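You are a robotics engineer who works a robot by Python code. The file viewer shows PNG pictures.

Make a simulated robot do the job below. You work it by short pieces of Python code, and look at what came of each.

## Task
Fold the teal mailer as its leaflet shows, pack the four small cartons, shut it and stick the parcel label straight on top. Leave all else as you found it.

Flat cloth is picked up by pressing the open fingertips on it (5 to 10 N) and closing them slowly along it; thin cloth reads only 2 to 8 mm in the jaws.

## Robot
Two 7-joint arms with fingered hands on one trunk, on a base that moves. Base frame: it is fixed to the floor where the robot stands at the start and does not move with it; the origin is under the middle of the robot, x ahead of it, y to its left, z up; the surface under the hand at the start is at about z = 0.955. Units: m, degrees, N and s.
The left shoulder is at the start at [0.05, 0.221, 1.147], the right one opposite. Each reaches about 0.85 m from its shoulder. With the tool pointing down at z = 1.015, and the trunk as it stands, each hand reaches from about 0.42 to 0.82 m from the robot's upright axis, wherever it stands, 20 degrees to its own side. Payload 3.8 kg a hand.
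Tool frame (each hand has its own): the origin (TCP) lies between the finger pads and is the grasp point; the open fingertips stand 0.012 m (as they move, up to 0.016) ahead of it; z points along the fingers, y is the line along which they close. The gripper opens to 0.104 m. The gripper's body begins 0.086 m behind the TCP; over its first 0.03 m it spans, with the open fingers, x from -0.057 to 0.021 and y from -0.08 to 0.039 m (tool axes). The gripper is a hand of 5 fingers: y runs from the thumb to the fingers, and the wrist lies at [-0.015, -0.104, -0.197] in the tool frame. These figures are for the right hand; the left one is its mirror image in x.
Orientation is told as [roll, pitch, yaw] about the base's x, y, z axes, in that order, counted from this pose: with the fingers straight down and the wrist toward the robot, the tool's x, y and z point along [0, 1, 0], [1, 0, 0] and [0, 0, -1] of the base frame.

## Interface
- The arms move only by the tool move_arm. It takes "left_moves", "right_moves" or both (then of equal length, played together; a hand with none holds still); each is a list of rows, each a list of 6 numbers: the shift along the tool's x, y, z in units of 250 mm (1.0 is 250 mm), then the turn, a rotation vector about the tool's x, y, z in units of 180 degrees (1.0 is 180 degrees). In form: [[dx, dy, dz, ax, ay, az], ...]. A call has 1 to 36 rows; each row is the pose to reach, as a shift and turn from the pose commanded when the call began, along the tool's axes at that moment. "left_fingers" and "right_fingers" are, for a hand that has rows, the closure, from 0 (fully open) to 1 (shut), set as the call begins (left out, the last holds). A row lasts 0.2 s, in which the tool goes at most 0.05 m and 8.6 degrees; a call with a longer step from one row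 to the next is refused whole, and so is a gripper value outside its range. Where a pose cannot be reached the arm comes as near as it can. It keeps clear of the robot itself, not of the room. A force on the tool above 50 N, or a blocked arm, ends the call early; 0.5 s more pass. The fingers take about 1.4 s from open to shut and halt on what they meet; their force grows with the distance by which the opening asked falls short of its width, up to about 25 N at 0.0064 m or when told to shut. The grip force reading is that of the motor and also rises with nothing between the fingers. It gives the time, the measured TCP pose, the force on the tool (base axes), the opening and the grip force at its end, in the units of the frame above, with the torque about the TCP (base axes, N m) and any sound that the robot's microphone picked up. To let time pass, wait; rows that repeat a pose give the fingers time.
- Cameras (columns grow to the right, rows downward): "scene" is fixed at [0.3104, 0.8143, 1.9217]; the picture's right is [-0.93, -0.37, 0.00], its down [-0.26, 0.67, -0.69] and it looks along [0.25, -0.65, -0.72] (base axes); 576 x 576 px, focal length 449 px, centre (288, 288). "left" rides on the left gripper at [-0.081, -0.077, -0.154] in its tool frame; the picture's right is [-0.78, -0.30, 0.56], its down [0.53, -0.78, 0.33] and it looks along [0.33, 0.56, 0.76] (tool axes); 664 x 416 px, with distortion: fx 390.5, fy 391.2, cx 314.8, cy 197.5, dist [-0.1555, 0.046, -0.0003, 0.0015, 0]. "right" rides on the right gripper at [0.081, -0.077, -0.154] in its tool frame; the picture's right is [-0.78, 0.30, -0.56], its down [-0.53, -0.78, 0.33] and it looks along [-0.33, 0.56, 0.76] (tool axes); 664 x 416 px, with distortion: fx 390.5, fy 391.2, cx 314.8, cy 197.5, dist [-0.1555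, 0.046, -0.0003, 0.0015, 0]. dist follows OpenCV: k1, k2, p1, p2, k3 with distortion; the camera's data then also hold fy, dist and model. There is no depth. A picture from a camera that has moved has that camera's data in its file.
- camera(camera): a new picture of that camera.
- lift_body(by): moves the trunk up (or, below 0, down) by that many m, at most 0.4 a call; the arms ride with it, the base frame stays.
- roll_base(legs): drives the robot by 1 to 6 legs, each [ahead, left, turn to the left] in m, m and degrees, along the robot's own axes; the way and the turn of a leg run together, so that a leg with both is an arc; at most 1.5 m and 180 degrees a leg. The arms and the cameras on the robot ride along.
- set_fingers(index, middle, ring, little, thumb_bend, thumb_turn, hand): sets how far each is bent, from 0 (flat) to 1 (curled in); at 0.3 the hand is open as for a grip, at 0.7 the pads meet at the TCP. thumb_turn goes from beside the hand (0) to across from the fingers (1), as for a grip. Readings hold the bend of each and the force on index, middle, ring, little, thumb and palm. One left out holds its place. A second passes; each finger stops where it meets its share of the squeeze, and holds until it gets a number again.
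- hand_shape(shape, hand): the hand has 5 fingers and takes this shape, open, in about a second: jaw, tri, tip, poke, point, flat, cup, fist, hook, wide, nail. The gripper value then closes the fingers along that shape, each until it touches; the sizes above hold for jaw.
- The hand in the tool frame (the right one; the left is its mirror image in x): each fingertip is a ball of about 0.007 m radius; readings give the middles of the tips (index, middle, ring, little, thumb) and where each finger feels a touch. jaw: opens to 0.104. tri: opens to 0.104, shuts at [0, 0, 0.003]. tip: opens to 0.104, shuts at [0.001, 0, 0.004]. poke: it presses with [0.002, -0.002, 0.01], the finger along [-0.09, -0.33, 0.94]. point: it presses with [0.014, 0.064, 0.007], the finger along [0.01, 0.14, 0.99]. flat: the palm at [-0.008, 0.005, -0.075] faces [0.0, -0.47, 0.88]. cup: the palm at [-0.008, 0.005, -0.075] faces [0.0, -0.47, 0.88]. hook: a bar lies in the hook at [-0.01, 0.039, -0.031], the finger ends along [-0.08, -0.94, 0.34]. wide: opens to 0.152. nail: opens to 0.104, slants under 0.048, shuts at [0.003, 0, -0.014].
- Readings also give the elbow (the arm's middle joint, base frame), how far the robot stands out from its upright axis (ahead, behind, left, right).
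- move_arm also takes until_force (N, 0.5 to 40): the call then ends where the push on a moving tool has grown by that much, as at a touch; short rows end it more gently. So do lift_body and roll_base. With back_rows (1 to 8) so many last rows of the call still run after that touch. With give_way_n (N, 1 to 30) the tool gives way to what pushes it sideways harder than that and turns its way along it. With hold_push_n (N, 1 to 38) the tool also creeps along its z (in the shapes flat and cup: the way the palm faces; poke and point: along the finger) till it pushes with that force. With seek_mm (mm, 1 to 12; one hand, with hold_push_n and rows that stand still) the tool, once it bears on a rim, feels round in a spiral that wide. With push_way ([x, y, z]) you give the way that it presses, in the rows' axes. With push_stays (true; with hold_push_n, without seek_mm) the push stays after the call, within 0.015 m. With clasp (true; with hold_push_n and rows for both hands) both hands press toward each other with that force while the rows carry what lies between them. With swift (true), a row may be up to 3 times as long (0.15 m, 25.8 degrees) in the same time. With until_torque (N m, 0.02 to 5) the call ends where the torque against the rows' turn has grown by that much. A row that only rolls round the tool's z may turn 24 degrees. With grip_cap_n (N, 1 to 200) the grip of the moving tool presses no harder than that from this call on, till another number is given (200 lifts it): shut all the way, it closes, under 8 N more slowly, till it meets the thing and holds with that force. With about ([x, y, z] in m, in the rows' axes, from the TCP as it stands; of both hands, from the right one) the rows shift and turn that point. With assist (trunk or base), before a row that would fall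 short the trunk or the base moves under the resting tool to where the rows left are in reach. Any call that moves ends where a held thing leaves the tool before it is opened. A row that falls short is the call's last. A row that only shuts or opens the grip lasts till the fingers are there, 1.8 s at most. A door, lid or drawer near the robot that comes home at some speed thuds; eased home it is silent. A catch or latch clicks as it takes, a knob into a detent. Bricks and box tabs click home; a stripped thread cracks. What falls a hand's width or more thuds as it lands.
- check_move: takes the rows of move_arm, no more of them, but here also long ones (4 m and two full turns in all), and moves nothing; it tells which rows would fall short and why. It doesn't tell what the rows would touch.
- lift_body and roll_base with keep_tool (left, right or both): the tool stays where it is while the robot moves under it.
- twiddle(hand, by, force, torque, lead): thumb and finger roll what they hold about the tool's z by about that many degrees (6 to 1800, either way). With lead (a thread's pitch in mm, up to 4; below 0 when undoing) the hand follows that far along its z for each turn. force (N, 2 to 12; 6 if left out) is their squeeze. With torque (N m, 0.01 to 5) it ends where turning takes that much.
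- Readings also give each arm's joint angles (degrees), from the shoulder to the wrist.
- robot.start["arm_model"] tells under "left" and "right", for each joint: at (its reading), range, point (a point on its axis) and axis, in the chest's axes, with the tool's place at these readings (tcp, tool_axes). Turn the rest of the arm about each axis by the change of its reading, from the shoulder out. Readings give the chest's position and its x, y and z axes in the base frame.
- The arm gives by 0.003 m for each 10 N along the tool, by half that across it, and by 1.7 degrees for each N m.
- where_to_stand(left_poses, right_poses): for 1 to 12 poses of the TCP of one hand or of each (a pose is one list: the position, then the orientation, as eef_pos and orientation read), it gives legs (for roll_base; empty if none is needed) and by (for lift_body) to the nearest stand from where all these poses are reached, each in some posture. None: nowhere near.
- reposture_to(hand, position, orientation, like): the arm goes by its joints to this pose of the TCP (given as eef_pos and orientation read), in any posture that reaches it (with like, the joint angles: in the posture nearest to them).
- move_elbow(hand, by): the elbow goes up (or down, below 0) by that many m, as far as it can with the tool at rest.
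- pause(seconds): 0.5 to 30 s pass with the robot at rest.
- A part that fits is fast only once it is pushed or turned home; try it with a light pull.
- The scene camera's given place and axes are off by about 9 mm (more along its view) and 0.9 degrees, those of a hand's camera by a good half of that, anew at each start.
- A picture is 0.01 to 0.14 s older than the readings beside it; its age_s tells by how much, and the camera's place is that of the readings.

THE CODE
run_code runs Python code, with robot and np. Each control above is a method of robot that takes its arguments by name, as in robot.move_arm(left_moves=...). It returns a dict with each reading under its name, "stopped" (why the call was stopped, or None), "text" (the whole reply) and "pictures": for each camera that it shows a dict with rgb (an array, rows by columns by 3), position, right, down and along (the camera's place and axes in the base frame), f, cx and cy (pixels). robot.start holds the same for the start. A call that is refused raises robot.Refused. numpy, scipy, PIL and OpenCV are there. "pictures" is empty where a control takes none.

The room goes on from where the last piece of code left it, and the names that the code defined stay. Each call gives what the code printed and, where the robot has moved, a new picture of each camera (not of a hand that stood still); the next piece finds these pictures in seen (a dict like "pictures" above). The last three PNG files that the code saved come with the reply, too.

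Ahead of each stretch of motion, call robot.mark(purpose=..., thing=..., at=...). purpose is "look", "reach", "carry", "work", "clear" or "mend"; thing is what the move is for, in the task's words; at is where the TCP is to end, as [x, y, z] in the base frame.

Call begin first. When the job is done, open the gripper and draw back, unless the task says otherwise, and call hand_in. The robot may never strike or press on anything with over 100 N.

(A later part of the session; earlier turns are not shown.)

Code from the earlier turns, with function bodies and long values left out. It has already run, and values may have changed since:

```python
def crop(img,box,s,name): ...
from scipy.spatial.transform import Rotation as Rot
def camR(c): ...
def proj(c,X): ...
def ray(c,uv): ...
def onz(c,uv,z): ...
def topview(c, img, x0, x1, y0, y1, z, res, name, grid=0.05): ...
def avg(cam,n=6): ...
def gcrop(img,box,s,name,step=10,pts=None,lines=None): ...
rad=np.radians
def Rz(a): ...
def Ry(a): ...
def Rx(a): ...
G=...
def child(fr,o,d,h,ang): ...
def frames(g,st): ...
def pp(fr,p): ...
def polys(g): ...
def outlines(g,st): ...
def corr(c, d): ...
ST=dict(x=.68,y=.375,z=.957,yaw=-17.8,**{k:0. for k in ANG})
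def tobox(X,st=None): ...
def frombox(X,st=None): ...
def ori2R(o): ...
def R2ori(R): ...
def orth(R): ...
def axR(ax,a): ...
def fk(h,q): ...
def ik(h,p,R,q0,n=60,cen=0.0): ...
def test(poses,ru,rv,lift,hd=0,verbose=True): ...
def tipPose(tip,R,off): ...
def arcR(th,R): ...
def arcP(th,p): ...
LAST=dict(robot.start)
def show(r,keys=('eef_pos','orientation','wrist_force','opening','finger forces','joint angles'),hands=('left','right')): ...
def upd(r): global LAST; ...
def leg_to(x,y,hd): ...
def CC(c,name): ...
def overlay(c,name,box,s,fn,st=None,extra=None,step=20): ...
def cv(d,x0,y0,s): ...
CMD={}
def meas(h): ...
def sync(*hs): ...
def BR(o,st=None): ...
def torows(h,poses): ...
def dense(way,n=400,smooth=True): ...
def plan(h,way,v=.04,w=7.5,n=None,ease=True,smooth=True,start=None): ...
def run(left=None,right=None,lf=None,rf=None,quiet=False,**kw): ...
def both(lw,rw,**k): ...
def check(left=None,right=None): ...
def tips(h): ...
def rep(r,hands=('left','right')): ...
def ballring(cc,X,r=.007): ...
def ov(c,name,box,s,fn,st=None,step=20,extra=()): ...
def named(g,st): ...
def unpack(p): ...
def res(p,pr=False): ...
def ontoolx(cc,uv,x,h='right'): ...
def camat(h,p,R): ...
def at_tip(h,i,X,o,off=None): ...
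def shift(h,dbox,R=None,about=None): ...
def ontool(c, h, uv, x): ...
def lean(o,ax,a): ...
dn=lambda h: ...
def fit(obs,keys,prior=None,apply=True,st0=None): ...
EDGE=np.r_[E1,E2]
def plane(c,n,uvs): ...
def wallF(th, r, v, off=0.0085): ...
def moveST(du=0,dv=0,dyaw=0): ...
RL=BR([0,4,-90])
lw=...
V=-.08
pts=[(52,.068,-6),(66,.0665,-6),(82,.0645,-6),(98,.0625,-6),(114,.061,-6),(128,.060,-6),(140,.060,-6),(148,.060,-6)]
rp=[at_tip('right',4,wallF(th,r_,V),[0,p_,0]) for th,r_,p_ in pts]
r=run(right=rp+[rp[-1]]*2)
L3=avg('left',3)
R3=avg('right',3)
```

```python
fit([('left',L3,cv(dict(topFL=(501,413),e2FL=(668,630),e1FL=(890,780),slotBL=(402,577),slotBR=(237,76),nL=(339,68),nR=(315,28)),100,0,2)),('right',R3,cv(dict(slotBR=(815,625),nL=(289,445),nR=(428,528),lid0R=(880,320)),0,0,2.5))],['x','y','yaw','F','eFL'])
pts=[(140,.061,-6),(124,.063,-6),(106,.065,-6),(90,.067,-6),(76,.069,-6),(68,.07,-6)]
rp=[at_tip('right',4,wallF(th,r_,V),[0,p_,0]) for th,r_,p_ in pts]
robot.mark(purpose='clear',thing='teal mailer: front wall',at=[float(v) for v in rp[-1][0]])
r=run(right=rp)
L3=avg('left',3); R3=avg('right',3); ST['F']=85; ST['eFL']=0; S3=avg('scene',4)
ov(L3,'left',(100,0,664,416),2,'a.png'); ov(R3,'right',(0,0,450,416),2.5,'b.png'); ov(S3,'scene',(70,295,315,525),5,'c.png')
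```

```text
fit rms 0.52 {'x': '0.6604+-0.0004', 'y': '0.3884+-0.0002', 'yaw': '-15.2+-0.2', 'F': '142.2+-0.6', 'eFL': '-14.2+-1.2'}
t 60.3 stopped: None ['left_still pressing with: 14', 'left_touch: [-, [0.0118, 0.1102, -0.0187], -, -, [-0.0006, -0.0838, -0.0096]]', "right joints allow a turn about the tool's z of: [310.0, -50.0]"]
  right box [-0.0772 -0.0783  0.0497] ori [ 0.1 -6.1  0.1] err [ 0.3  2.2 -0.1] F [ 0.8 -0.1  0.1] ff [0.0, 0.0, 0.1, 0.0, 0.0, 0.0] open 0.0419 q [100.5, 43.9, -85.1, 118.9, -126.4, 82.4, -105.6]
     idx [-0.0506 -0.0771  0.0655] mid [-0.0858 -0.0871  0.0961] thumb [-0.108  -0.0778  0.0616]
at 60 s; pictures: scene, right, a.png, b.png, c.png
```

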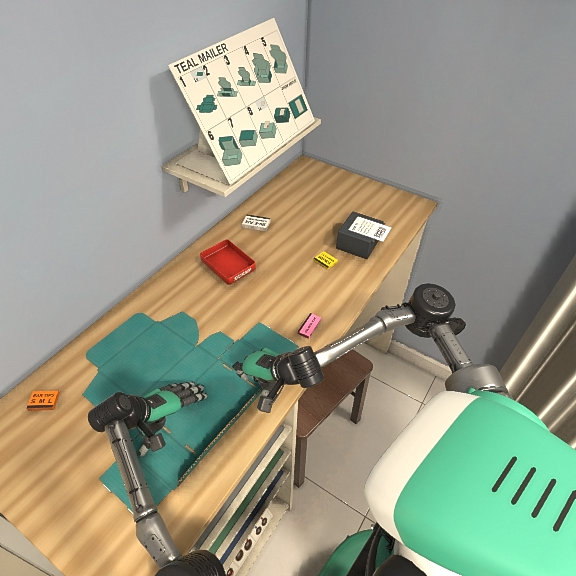

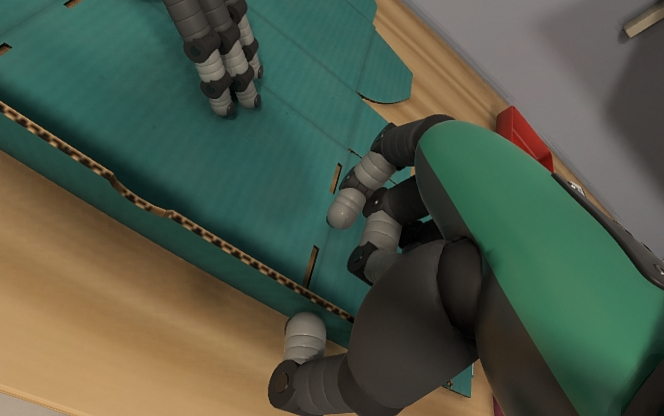

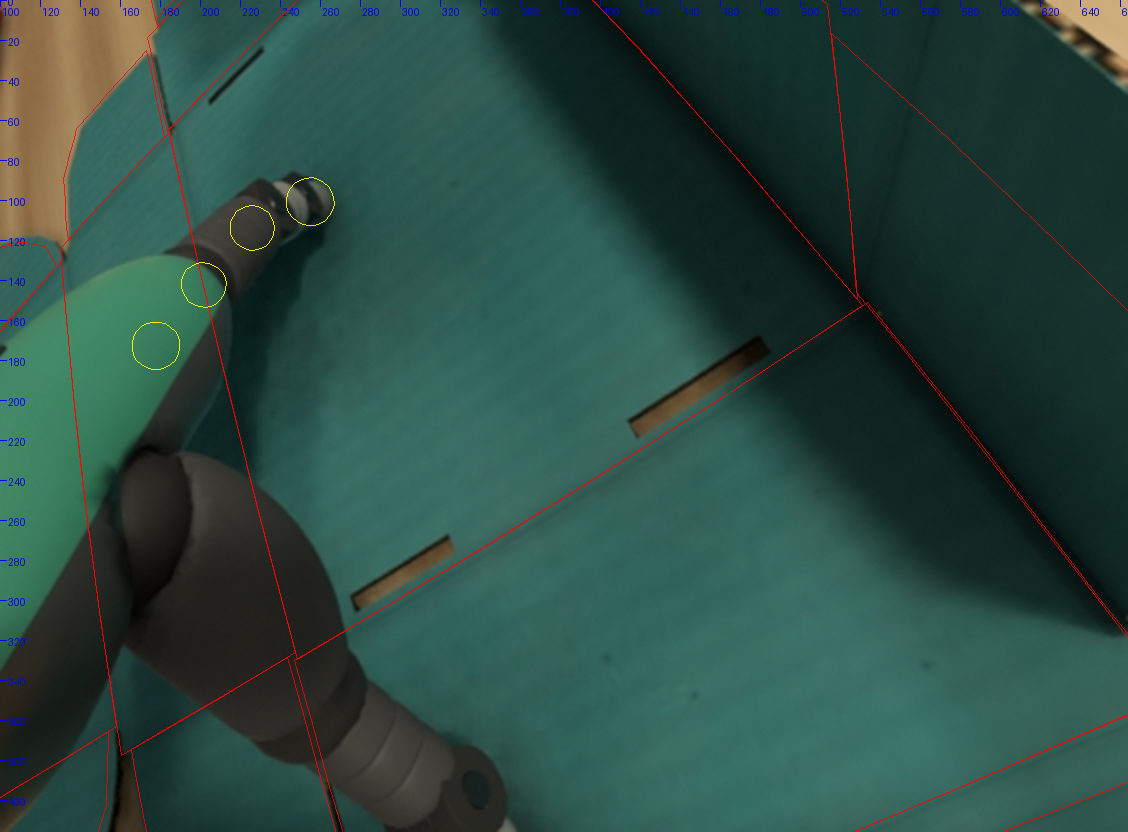

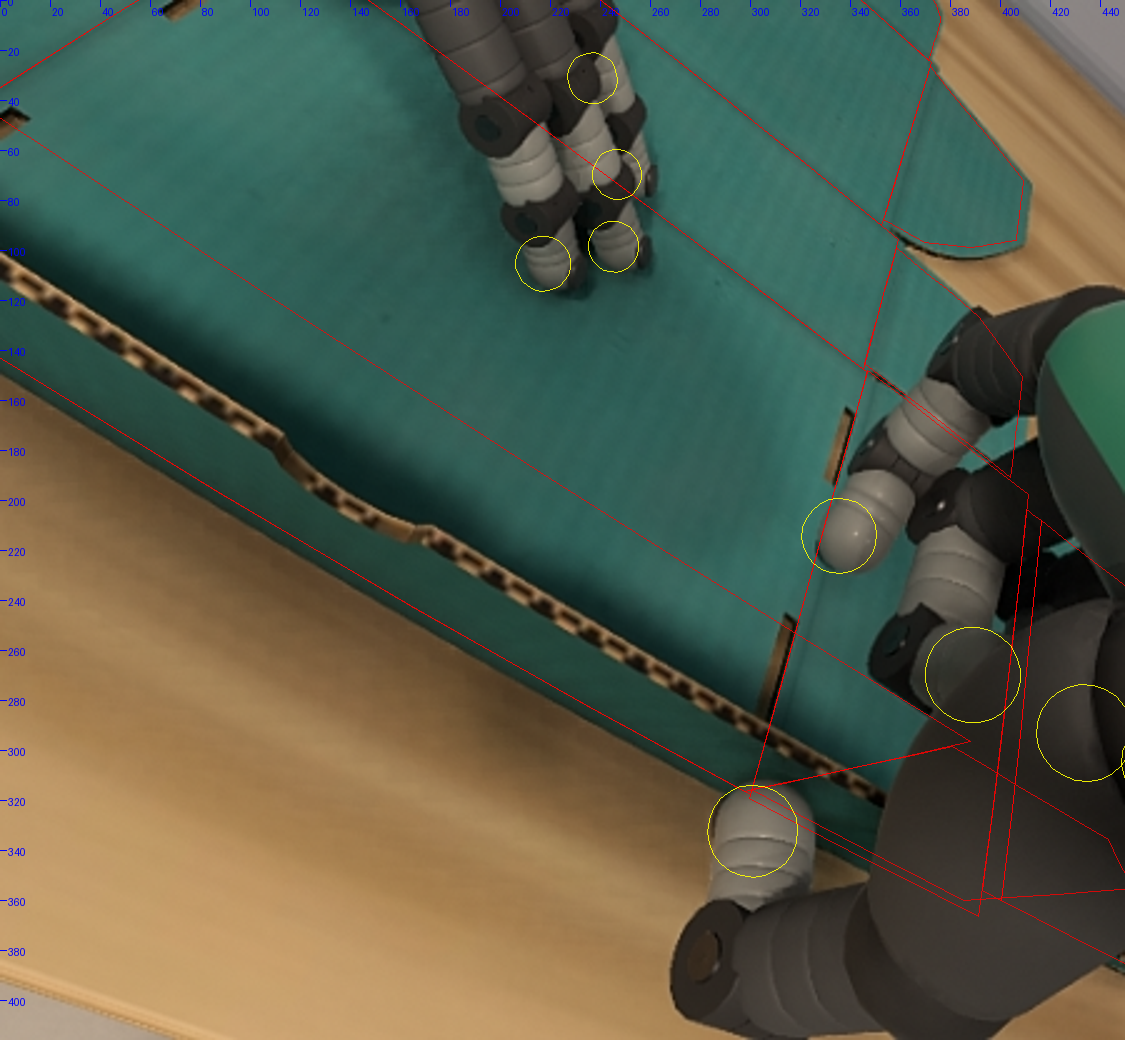

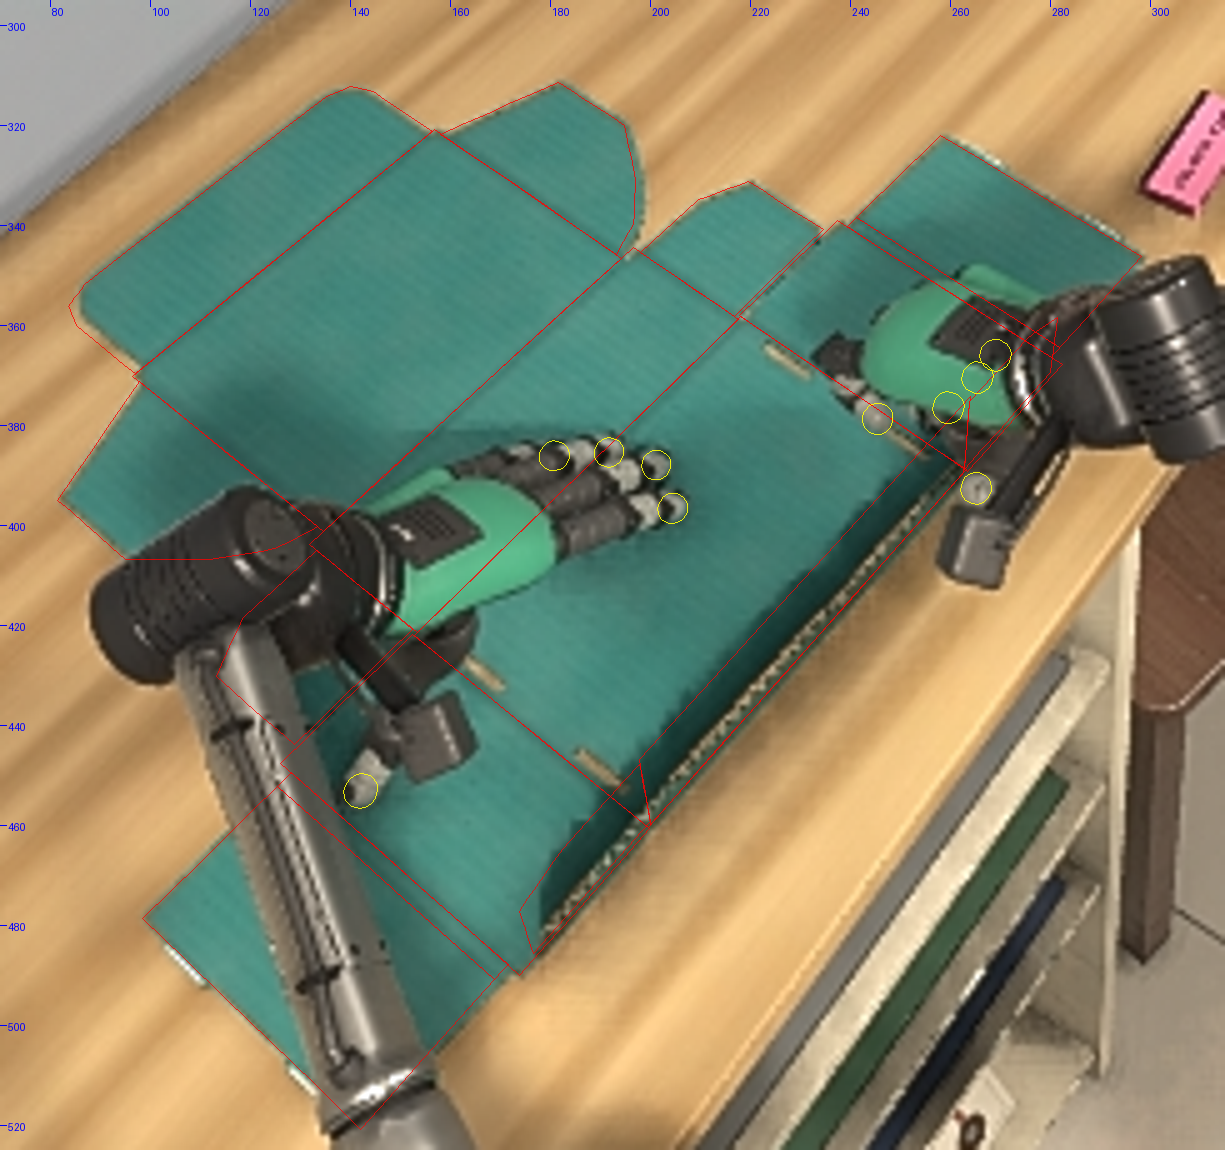

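```python
fit([('left',L3,cv(dict(slotFL=(699,386),slotBL=(402,573),slotBR=(236,75)),100,0,2)),('right',R3,cv(dict(slotBR=(839,446),nL=(281,429),nR=(432,527),lid0R=(888,229),d1R=(1032,184),d2R=(1025,246)),0,0,2.5))],['x','y','yaw','F'])
print(tobox(EDGE).round(3), tobox([*LAST['robot x, y, heading'][:2],0]).round(3))
```

```text
fit rms 0.87 {'x': '0.6585+-0.0005', 'y': '0.3881+-0.0004', 'yaw': '-15.3+-0.2', 'F': '74.6+-0.5'}
[[-0.162  0.056 -0.002]
 [-0.159 -0.004 -0.002]
 [-0.155 -0.021 -0.002]
 [-0.163  0.065 -0.002]] [-0.588  0.011 -0.957]
at 60 s; pictures: none, as the robot has not moved
```

```python
cc=CC(R3,'right')
def ontoolx(cc,uv,x,h):
    p,R=meas(h); o=R.T@(cc['position']-p); d=R.T@ray(cc,uv)[0]; return o+d*(x-o[0])/d[0]
print('PIP',ontoolx(cc,(488/2.5,129/2.5),-.0215,'left').round(4),'DIP',ontoolx(cc,(514/2.5,219/2.5),-.0195,'left').round(4),LAST['left_fingertips'][0])
IDX={'left':np.array([-.012,.097,-.025]),'right':np.array([.012,.097,-.025])}
def FP(h,X,o): R=ori2R(o); return (np.array(X)-R@IDX[h],R)
def lidP(th,r,v,off=.01): t=rad(th); return [G['a']+r*np.cos(t)+off*np.sin(t),v,r*np.sin(t)-off*np.cos(t)]
poses=[('stage','left',*FP('left',[.2,.2,.04],[0,-8,-58])),('under','left',*FP('left',[.225,.135,.035],[0,-8,-58]))]
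for th,yaw in((30,-62),(60,-72),(90,-85),(120,-85),(140,-85)): poses.append(('lid%d'%th,'left',*FP('left',lidP(th,.15,.13),[0,-8,yaw])))
poses+=[('earB0','left',*FP('left',[.1,.16,.03],[0,-4,-88])),('earF0','left',*FP('left',[-.1,.16,.03],[0,-4,-88])),('earF1','left',*FP('left',[-.045,.065,.03],[0,-4,-88])),('side','left',*FP('left',[0,.25,.03],[0,-4,-88]))]
poses+=[('pinch','right',[-.0875,.045,.048],ori2R([0,-15,0])),('pinchup','right',[-.08,.035,.14],Rx(13)@ori2R([0,-7,0]))]
for ru in(-.47,-.49): print(ru); test(poses,ru,.011,0)
```

```text
PIP [-0.0215  0.0685 -0.0577] DIP [-0.0195  0.0846 -0.0389] [-0.012, 0.097, -0.0254]
-0.47
  stage      l err 0.000 0.0 [ 71.  46. -43.  66.  95. -75. -49.] elbow [-0.22  0.43  0.11] wrist [0.1  0.4  0.18]
  under      l err 0.000 0.0 [ 74.  37. -46.  63.  90. -72. -45.] elbow [-0.19  0.39  0.11] wrist [0.13 0.34 0.18]
  lid30      l err 0.000 0.0 [ 78.  38. -48.  64.  94. -75. -46.] elbow [-0.19  0.4   0.13] wrist [0.13 0.34 0.21]
  lid60      l err 0.000 0.0 [ 85.  42. -52.  66. 104. -84. -51.] elbow [-0.19  0.41  0.16] wrist [0.11 0.35 0.27]
  lid90      l err 0.000 0.0 [ 88.  48. -56.  73. 114. -90. -57.] elbow [-0.2   0.43  0.17] wrist [0.09 0.35 0.29]
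  lid120     l err 0.000 0.0 [ 76.  61. -48.  96. 117. -85. -50.] elbow [-0.26  0.48  0.15] wrist [0.02 0.35 0.28]
  lid140     l err 0.000 0.0 [ 62.  68. -38. 108. 117. -81. -49.] elbow [-0.3   0.5   0.14] wrist [-0.03  0.35  0.25]
  earB0      l err 0.000 0.0 [ 79.  45. -57.  64. 109. -89. -71.] elbow [-0.2   0.42  0.14] wrist [0.12 0.37 0.19]
  earF0      l err 0.000 0.0 [ 51.  86. -42. 119. 123. -70. -62.] elbow [-0.37  0.52  0.18] wrist [-0.08  0.37  0.19]
  earF1      l err 0.000 0.0 [ 62.  61. -48. 112. 106. -75. -45.] elbow [-0.28  0.48  0.11] wrist [-0.03  0.28  0.19]
  side       l err 0.000 0.0 [ 64.  69. -47.  85. 117. -89. -74.] elbow [-0.3   0.5   0.14] wrist [0.02 0.46 0.19]
  pinch      r err 0.000 0.0 [ 133.   16. -108.  134. -117.   86.  -59.] elbow [-0.18 -0.26  0.35] wrist [-0.24  0.03  0.21]
  pinchup    r err 0.000 0.0 [ 128.   34.  -90.  132. -106.   82.  -74.] elbow [-0.2  -0.35  0.32] wrist [-0.21 -0.02  0.31]
-0.49
  stage      l err 0.000 0.0 [ 74.  41. -43.  58.  93. -76. -52.] elbow [-0.22  0.41  0.12] wrist [0.1  0.4  0.18]
  under      l err 0.000 0.0 [ 77.  33. -46.  54.  89. -73. -49.] elbow [-0.19  0.37  0.12] wrist [0.13 0.34 0.18]
  lid30      l err 0.000 0.0 [ 80.  34. -48.  55.  93. -77. -50.] elbow [-0.19  0.38  0.13] wrist [0.13 0.34 0.21]
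  lid60      l err 0.000 0.0 [ 87.  38. -53.  58. 103. -85. -54.] elbow [-0.2   0.39  0.16] wrist [0.11 0.35 0.27]
  lid90      l err 0.000 0.0 [ 90.  43. -57.  65. 113. -92. -59.] elbow [-0.21  0.42  0.18] wrist [0.09 0.35 0.29]
  lid120     l err 0.000 0.0 [ 79.  58. -50.  91. 116. -86. -51.] elbow [-0.27  0.47  0.15] wrist [0.02 0.35 0.28]
  lid140     l err 0.000 0.0 [ 66.  65. -42. 103. 116. -82. -50.] elbow [-0.31  0.49  0.14] wrist [-0.03  0.35  0.25]
  earB0      l err 0.000 0.0 [ 82.  40. -58.  55. 107. -90. -75.] elbow [-0.21  0.4   0.14] wrist [0.12 0.37 0.19]
  earF0      l err 0.000 0.0 [ 50.  80. -39. 115. 119. -74. -60.] elbow [-0.38  0.52  0.16] wrist [-0.08  0.37  0.19]
  earF1      l err 0.000 0.0 [ 64.  58. -50. 107. 106. -76. -47.] elbow [-0.28  0.47  0.11] wrist [-0.03  0.28  0.19]
  side       l err 0.000 0.0 [ 69.  65. -51.  80. 116. -90. -75.] elbow [-0.31  0.49  0.14] wrist [0.02 0.46 0.19]
  pinch      r err 0.000 0.0 [ 131.   17. -108.  131. -119.   85.  -62.] elbow [-0.19 -0.27  0.34] wrist [-0.24  0.03  0.21]
  pinchup    r err 0.000 0.0 [ 127.   34.  -91.  129. -107.   81.  -76.] elbow [-0.21 -0.35  0.32] wrist [-0.21 -0.02  0.31]
at 60 s; pictures: none, as the robot has not moved
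```

```python
def W(pose,du=0): return (frombox(pose[0]+np.array([du,0,0])),Rz(ST['yaw'])@pose[1])
def rotabout(pose,p0,ax,a):
    R=Rot.from_rotvec(np.array(ax)/np.linalg.norm(ax)*rad(a)).as_matrix(); return (R@(pose[0]-p0)+p0,R@pose[1])
pinch=(np.array([-.0742-.052*np.cos(rad(74.6))-.001,.04,.052*np.sin(rad(74.6))+.003]),ori2R([0,-10,0]))
PV0=np.array([.068,-.265,0]); PVA=np.array([.35,-.09,0])-PV0
up=rotabout(pinch,PV0,PVA,17); print(up[0],R2ori(up[1]))
hold=(np.array([-.08,.035,.012]),ori2R([0,1,0]))
Ls=[FP('left',[.19,.2,.048],[0,-20,-72]),FP('left',[.21,.13,.046],[0,-20,-72])]+[FP('left',lidP(th,.136,.122),[0,p_,yaw]) for th,p_,yaw in((35,-22,-74),(60,-22,-80),(90,-20,-92),(120,-16,-92),(138,-14,-92))]
for d in(.10,.12):
    print(d); check(right=[W(p,-d) for p in(pinch,up,pinch,hold)]); check(left=[W(p,-d) for p in Ls])
```

```text
[-0.07293936  0.01410506  0.15078586] [14.38578292 -0.81584081 -1.36729373]
0.1
check: every row is in reach
right fingertips at the last pose, as now bent (base frame): [[0.522, 0.464, 0.982], [0.489, 0.463, 1.017], [0.482, 0.448, 1.025], [0.478, 0.438, 1.032], [0.467, 0.479, 0.985]]
check: every row is in reach
left fingertips at the last pose, as now bent (base frame): [[0.574, 0.536, 1.048], [0.593, 0.516, 1.048], [0.616, 0.52, 1.05], [0.636, 0.539, 1.056], [0.637, 0.7, 1.001]]
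0.12
check: every row is in reach
right fingertips at the last pose, as now bent (base frame): [[0.503, 0.469, 0.982], [0.47, 0.468, 1.017], [0.463, 0.454, 1.025], [0.459, 0.443, 1.032], [0.448, 0.485, 0.985]]
check: every row is in reach
left fingertips at the last pose, as now bent (base frame): [[0.555, 0.542, 1.049], [0.573, 0.522, 1.048], [0.597, 0.526, 1.05], [0.616, 0.544, 1.056], [0.618, 0.705, 1.001]]
at 60 s; pictures: scene
```

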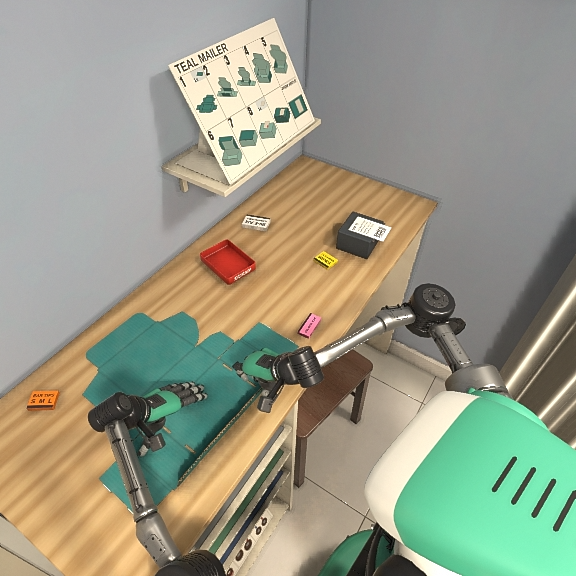

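```python
sync()
robot.mark(purpose='reach',thing='teal mailer: lid and front wall',at=[float(v) for v in W(Ls[0])[0]])
lw=[shift('left',[0,0,.03]),W(FP('left',[.045,.07,.058],[0,0,-84])),W(FP('left',[.085,.2,.06],[0,-4,-72]))]
rw=[shift('right',[-.001,.005,.022]),W((np.array([-.083,.04,.08]),ori2R([0,-10,0])))]
lp=[lw[0]]+plan('left',lw[1:],start=lw[0]); rp=plan('right',rw,n=len(lp)+1)
r=run(lp,rp)
```

```text
t 61.1 stopped: stopped in row 3 (left hand): the held thing left the tool; the commanded pose is now the measured one ["left joints allow a turn about the tool's z of: [20.0, -180.0]", "right joints allow a turn about the tool's z of: [310.0, -50.0]", 'stopped in row 3 (left hand): the held thing left the tool; the commanded pose is now the measured one']
  left box [0.0377 0.0951 0.0081] ori [ -0.1   4.2 -90.3] err [0. 0. 0.] F [-0.4 -0.6  0.7] ff [0.1, 0.1, 0.0, 0.1, 0.1, 0.0] open 0.1658 q [82.6, 18.1, -48.9, 51.2, 84.4, -91.9, -61.2]
     idx [ 0.027  -0.0024  0.0264] mid [ 0.0476 -0.0119  0.0201] thumb [0.0381 0.1779 0.03  ]
  right box [-0.0745 -0.078   0.0592] ori [ 0.1 -5.9 -0.1] err [0. 0. 0.] F [-0.5 -0.4 -0.7] ff [0.0, 0.1, 0.0, 0.0, 0.2, 0.0] open 0.0419 q [101.4, 43.7, -84.1, 118.7, -125.0, 83.4, -106.2]
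     idx [-0.0478 -0.0768  0.0749] mid [-0.083  -0.0867  0.1057] thumb [-0.1053 -0.0775  0.0712]
at 61 s; pictures: scene, right, left
```

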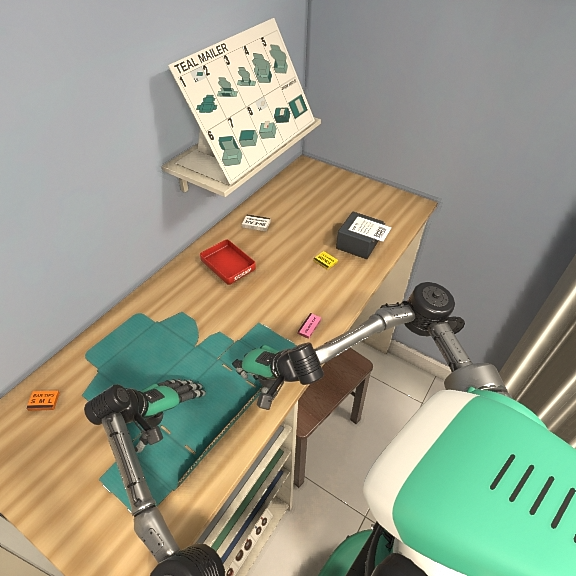

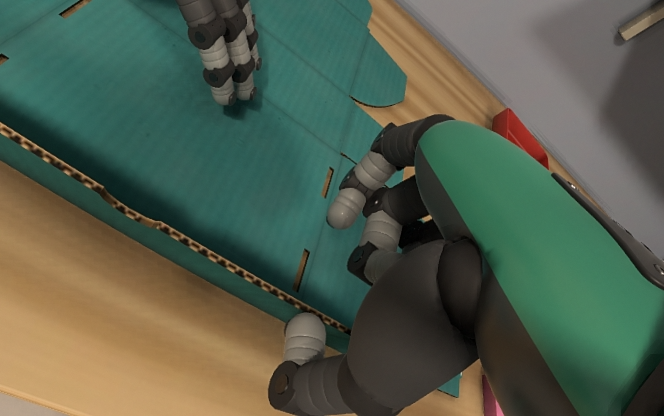

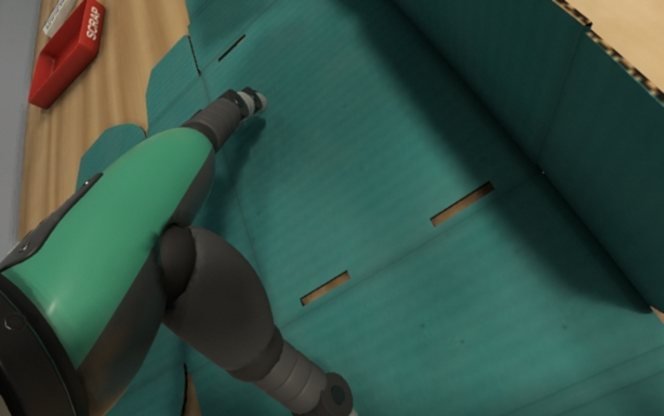

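```python
lp=plan('left',lw[1:]); rp=plan('right',rw[1:],n=len(lp))
r=run(lp,rp)
r=upd(robot.hand_shape(shape='point',hand='left')); print(r['left_bend'],r['left_fingertips'])
r=upd(robot.set_fingers(index=0.0,hand='left')); print(r['left_bend'],r['left_fingertips'])
r=upd(robot.hand_shape(shape='jaw',hand='right')); print(r['right_bend'],r['right_fingertips'])
r=upd(robot.roll_base(legs=[[.105,0,0]],keep_tool='right')); sync(); rep(r); print(tobox([*LAST['robot x, y, heading'][:2],0]).round(3),LAST['robot x, y, heading'])
L3=avg('left',3); R3=avg('right',3); S3=avg('scene',4)
ov(L3,'left',(100,0,664,416),2,'a.png'); ov(R3,'right',(0,0,450,416),2.5,'b.png'); ov(S3,'scene',(0,295,315,545),4,'c.png')
```

```text
t 63.6 stopped: None ["left joints allow a turn about the tool's z of: [10.0, -180.0]", "right joints allow a turn about the tool's z of: [300.0, -60.0]"]
  left box [0.0684 0.2975 0.0258] ori [  0.   -4.  -72.5] err [ 1.3  3.4 -2.5] F [-1.  -0.4  0.4] ff [0.1, 0.1, 0.0, 0.0, 0.1, 0.0] open 0.1658 q [83.5, 32.9, -37.7, 38.7, 86.4, -93.1, -70.2]
     idx [0.0869 0.2049 0.0578] mid [0.1097 0.2013 0.053 ] thumb [0.0428 0.3787 0.0357]
  right box [-0.0827  0.0399  0.0783] ori [ -0.3 -10.    0. ] err [ 0.3 -0.1 -1.7] F [-0.3  0.6  0.6] ff [0.1, 0.1, 0.0, 0.0, 0.0, 0.0] open 0.0419 q [104.4, 21.5, -85.1, 109.7, -128.9, 91.2, -95.8]
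     idx [-0.0573  0.0411  0.0959] mid [-0.0945  0.0314  0.1241] thumb [-0.1143  0.0404  0.0881]
[0.28, 0.96, 0.97, 0.97, 0.98, 0.63] [[-0.014, 0.0636, -0.0012], [0.0098, -0.0081, -0.0523], [0.0267, -0.0096, -0.0569], [0.0384, -0.0104, -0.0636], [-0.0181, 0.033, -0.026]]
[0.07, 1.0, 1.0, 1.0, 1.0, 0.87] [[-0.011, 0.0871, -0.015], [0.0099, -0.0076, -0.057], [0.0254, -0.0098, -0.0627], [0.0374, -0.0099, -0.0665], [-0.0177, 0.0305, -0.0269]]
[0.33, 0.35, 0.35, 0.4, 0.3, 0.97] [[0.005, 0.057, 0.0032], [-0.0113, 0.0517, 0.0036], [-0.0268, 0.0522, 0.002], [-0.0429, 0.0487, -0.0149], [0.0012, -0.059, 0.0017]]
t 70.0 stopped: None []
  left box [0.1697 0.2936 0.0251] ori [ -0.1  -4.  -72.5] err [0. 0. 0.] F [ 0.9 -0.7 -0.1] ff [0.0, 0.0, 0.0, 0.0, 0.0, 0.0] open 0.0528 q [83.6, 32.9, -37.8, 38.7, 86.4, -93.1, -70.2]
     idx [0.188  0.1976 0.059 ] mid [0.1758 0.3076 0.0814] thumb [0.1615 0.261  0.0541]
  right box [-0.0862  0.0402  0.0797] ori [ -0.3 -10.    0.1] err [0. 0. 0.] F [ 0.5  0.  -0.4] ff [0.1, 0.1, 0.1, 0.0, 0.0, 0.0] open 0.0963 q [105.7, 20.6, -83.2, 127.1, -124.9, 103.6, -81.8]
     idx [-0.0295  0.0461  0.0867] mid [-0.0275  0.0298  0.0863] thumb [-0.1448  0.0406  0.0679]
[-0.486  0.011 -0.957] [0.1928, 0.5268, -17.1]
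at 71 s; pictures: scene, right, left, a.png, b.png, c.png
```

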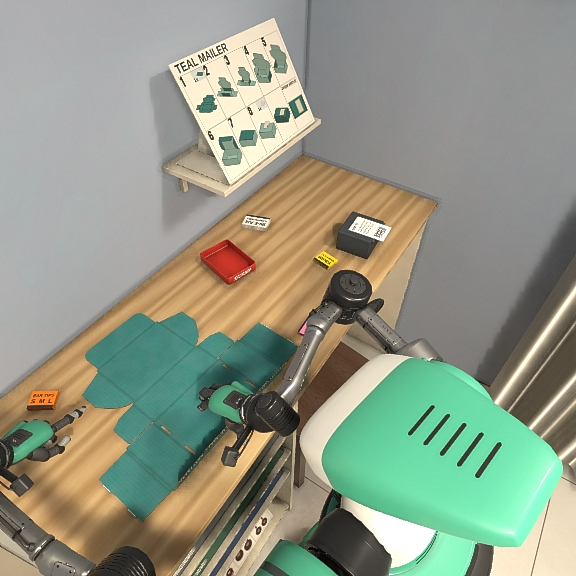

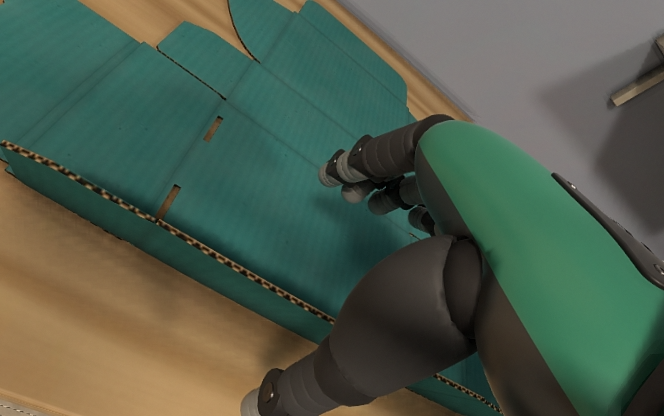

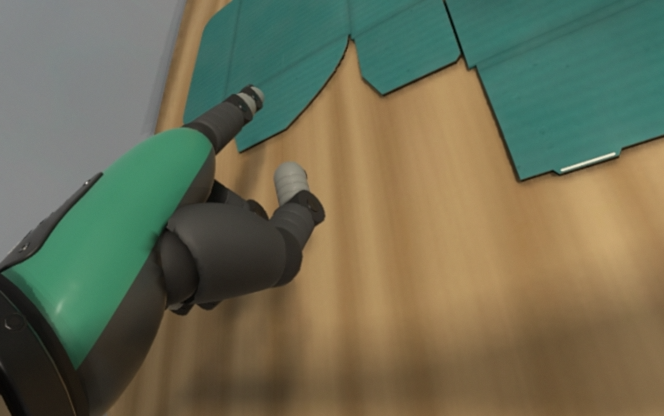

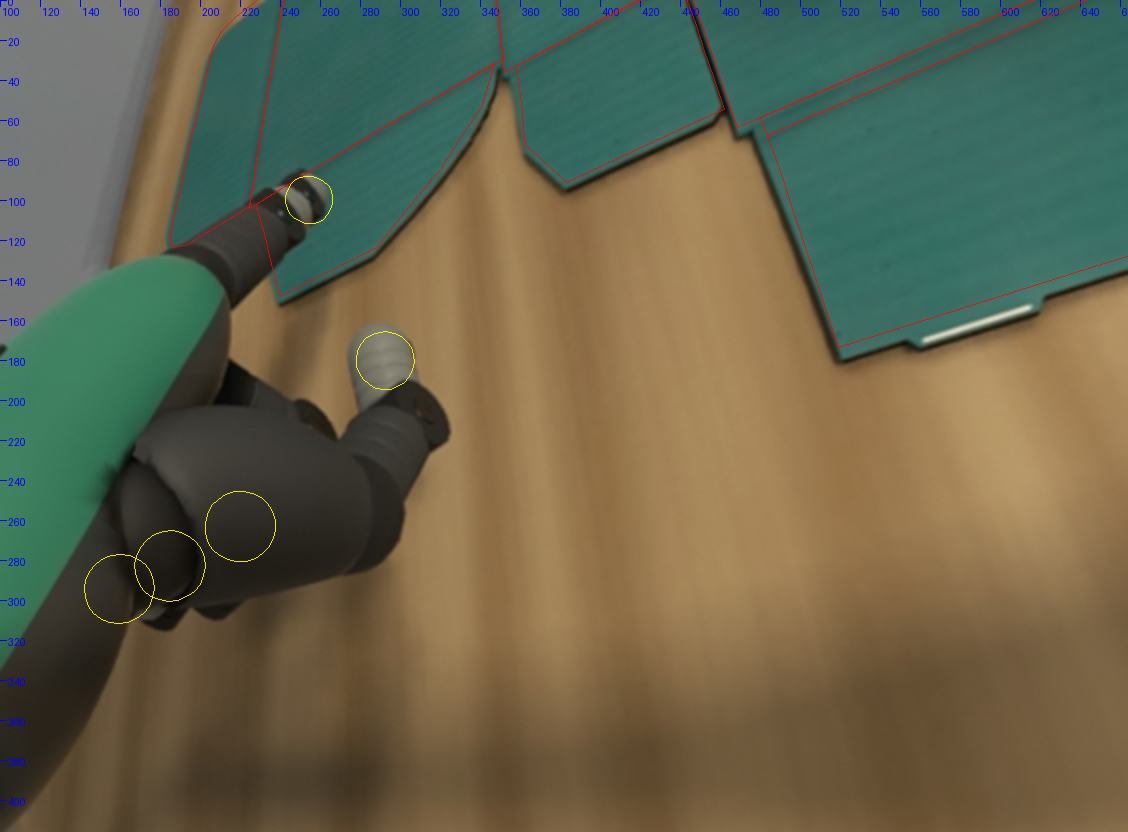

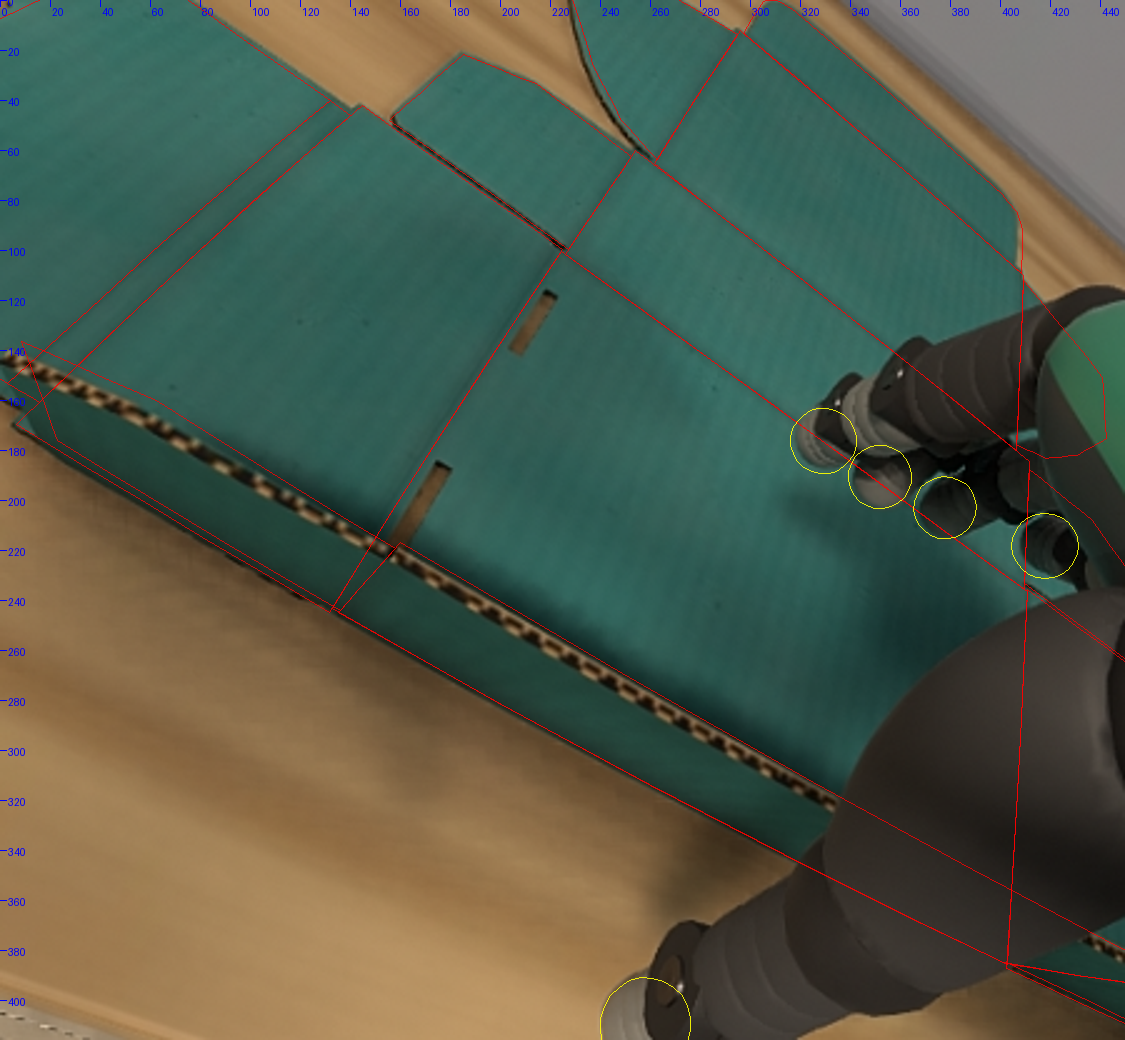

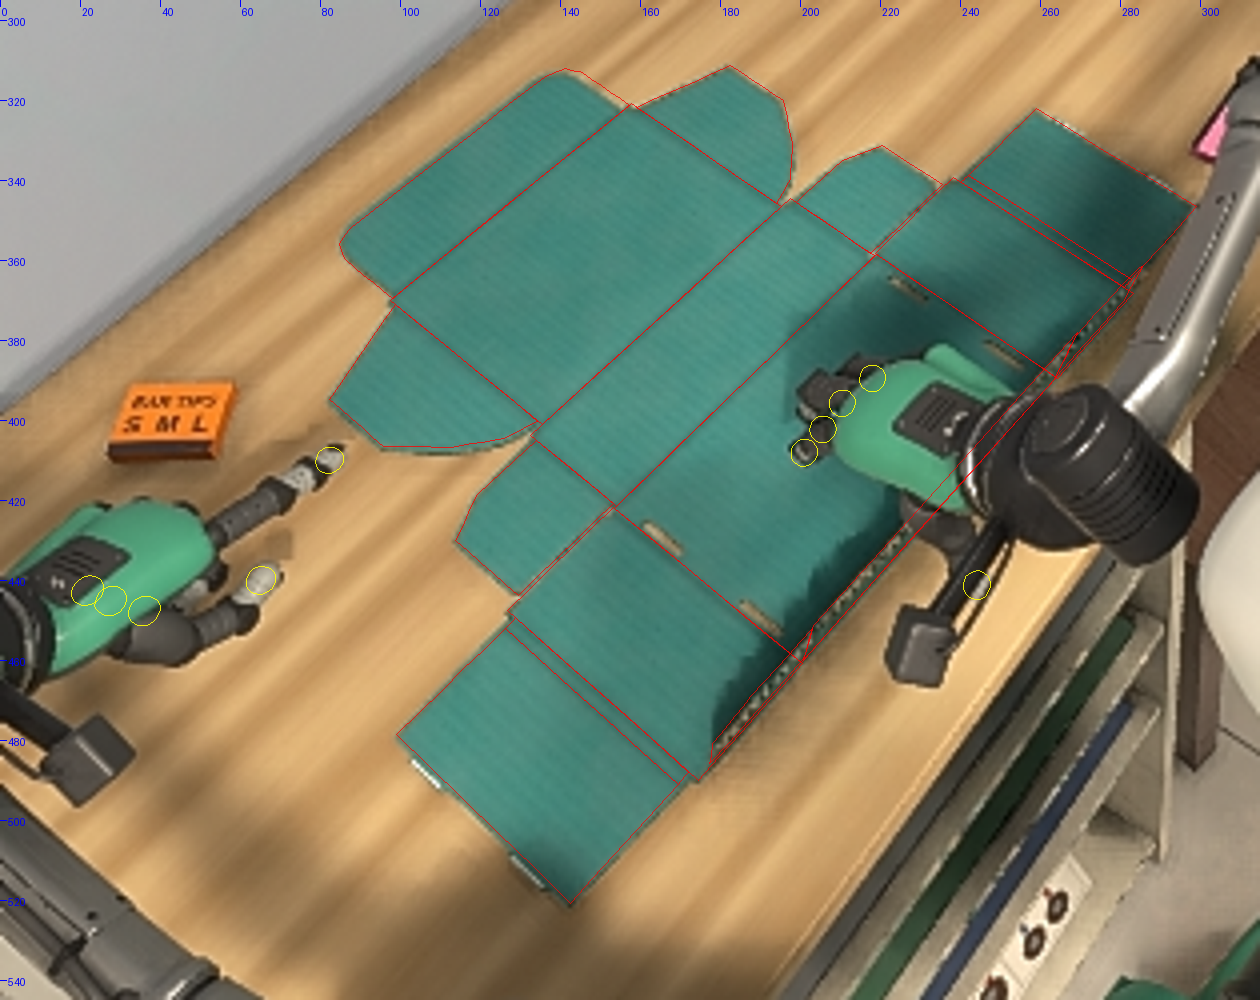

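```python
print(LAST['left_fingertips'][0]); IDX['left']=np.array([-.011,.095,-.023])
pinch=(np.array([-.0895,.04,.053]),ori2R([0,-10,0]))
robot.mark(purpose='reach',thing='teal mailer: front wall',at=[float(v) for v in W(pinch)[0]])
rp=plan('right',[W(pinch)],n=3,ease=False); lp=plan('left',[W(FP('left',[.192,.2,.048],[0,-20,-72]))],n=3,ease=False)
r=run(lp,rp,rf=.45); print(r['left_fingertips'][0])
r=run(right=[CMD['right']],rf=1,grip_cap_n=12); print(r['right_grip_force'])
up=[rotabout(pinch,PV0,PVA,a) for a in(1.5,5,9,13,16,17.5)]
robot.mark(purpose='work',thing='teal mailer: lift it to get a finger under the lid',at=[float(v) for v in W(up[-1])[0]])
r=run(right=[W(p) for p in up])
L3=avg('left',3); S3=avg('scene',4)
```

```text
[-0.0116, 0.0991, -0.027]
t 72.7 stopped: None ["left joints allow a turn about the tool's z of: [0.0, -190.0]", "right joints allow a turn about the tool's z of: [300.0, -70.0]"]
  left box [ 0.1767  0.2812 -0.006 ] ori [ -0.  -20.  -72.2] err [-0.6  0.4  0.1] F [-0.2  0.4  0.5] ff [0.0, 0.0, 0.0, 0.1, 0.0, 0.0] open 0.0528 q [76.0, 32.5, -29.1, 34.9, 95.5, -88.2, -78.8]
     idx [0.1913 0.1978 0.0533] mid [0.1779 0.3096 0.045 ] thumb [0.1658 0.2572 0.0297]
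  right box [-0.091   0.042   0.0549] ori [ -0.3 -10.    0. ] err [-1.5  2.   1.9] F [ 0.   0.2 -0.6] ff [0.0, 0.0, 0.0, 0.0, 0.2, 0.0] open 0.0569 q [107.3, 20.3, -88.6, 128.3, -125.9, 100.7, -77.7]
     idx [-0.0545  0.0478  0.0568] mid [-0.0551  0.0314  0.0577] thumb [-0.1251  0.0424  0.0457]
[-0.0116, 0.0991, -0.027]
t 75.4 stopped: None ['left_mean force: [0.19, -0.21, -0.17]', 'right_mean force: [-0.01, -0.02, -0.05]', 'right_touch: [[0.0048, -0.0016, 0.0059], [-0.0109, -0.0017, 0.0036], [-0.0269, -0.002, 0.0017], -, [0.0005, -0.0056, 0.0021]]', "right joints allow a turn about the tool's z of: [300.0, -70.0]"]
  right box [-0.0909  0.0423  0.0547] ori [ -0.4 -10.1   0.1] err [-1.4  2.3  1.7] F [ 0.9 -0.1 -0.4] ff [6.7, 1.2, 3.2, 0.0, 11.1, 0.0] open 0.0 q [107.3, 20.3, -88.7, 128.3, -126.0, 100.7, -77.8]
     idx [-0.0872  0.0472  0.0517] mid [-0.0869  0.0318  0.0538] thumb [-0.1002  0.0423  0.0504]
12.2
t 77.1 stopped: None ['right_touch: [[0.006, -0.001, 0.0039], [-0.0119, -0.002, 0.0031], [-0.0273, -0.0019, 0.0015], -, [0.0002, -0.0059, 0.0014]]', "right joints allow a turn about the tool's z of: [310.0, -60.0]"]
  right box [-0.0738  0.0119  0.1566] ori [14.8 -0.4 -1.5] err [-1.1 -1.1  3.2] F [-0.9 -0.1 -0.5] ff [8.4, 1.3, 2.3, 0.0, 12.3, 0.1] open 0.0 q [107.6, 34.7, -70.2, 124.4, -106.9, 92.9, -87.8]
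     idx [-0.0718  0.018   0.1544] mid [-0.0694  0.0019  0.1508] thumb [-0.0843  0.0129  0.1536]
at 77 s; pictures: scene, right, left
```

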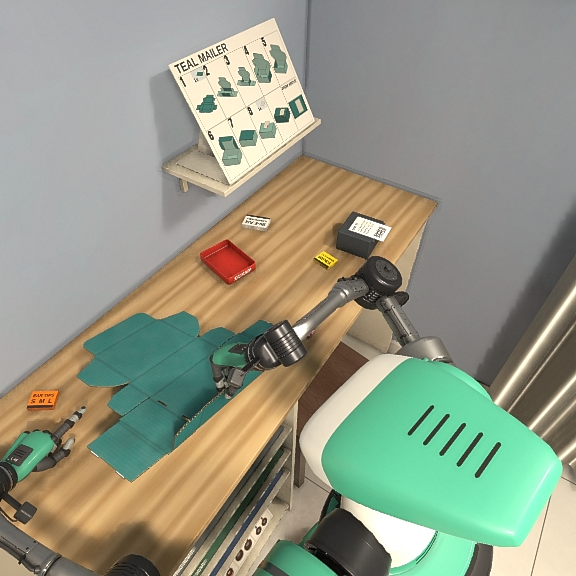

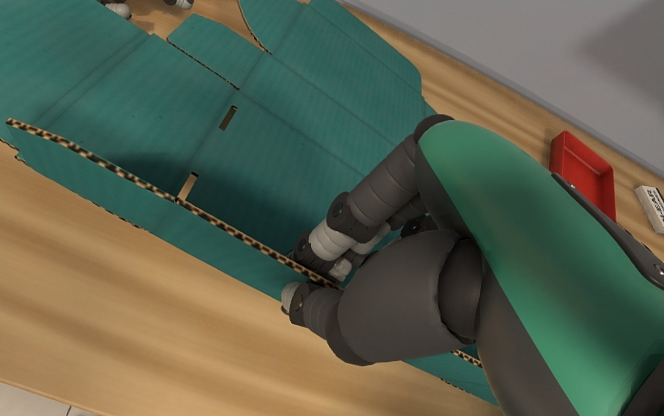

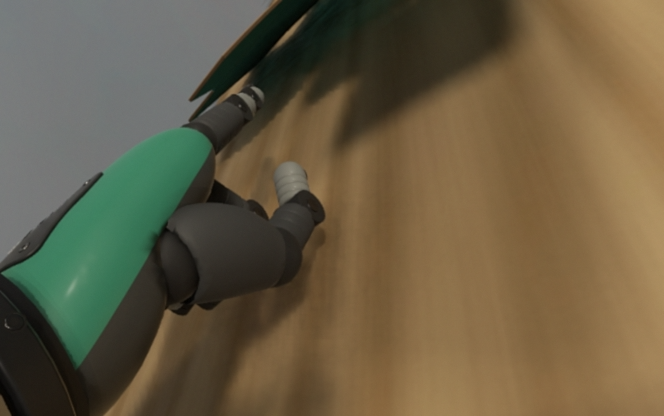

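```python
IDX['left']=np.array([-.0116,.0991,-.027]); IDX['right']=IDX['left']*[-1,1,1]
STF=dict(ST)
Rl=Rot.from_rotvec(PVA/np.linalg.norm(PVA)*rad(17.5)).as_matrix(); o=frombox(Rl@(-PV0)+PV0); e=Rot.from_matrix(Rz(ST['yaw'])@Rl).as_euler('xyz',degrees=True)
SL=dict(ST,x=o[0],y=o[1],z=o[2],roll=e[0],pitch=e[1],yaw=e[2])
R3=avg('right',3)
ov(L3,'left',(150,0,450,220),3.5,'a.png',SL); ov(R3,'right',(0,0,450,416),2.5,'b.png',SL); ov(S3,'scene',(0,295,315,545),4,'c.png',SL)
```

```text
at 77 s; pictures: a.png, b.png, c.png
```

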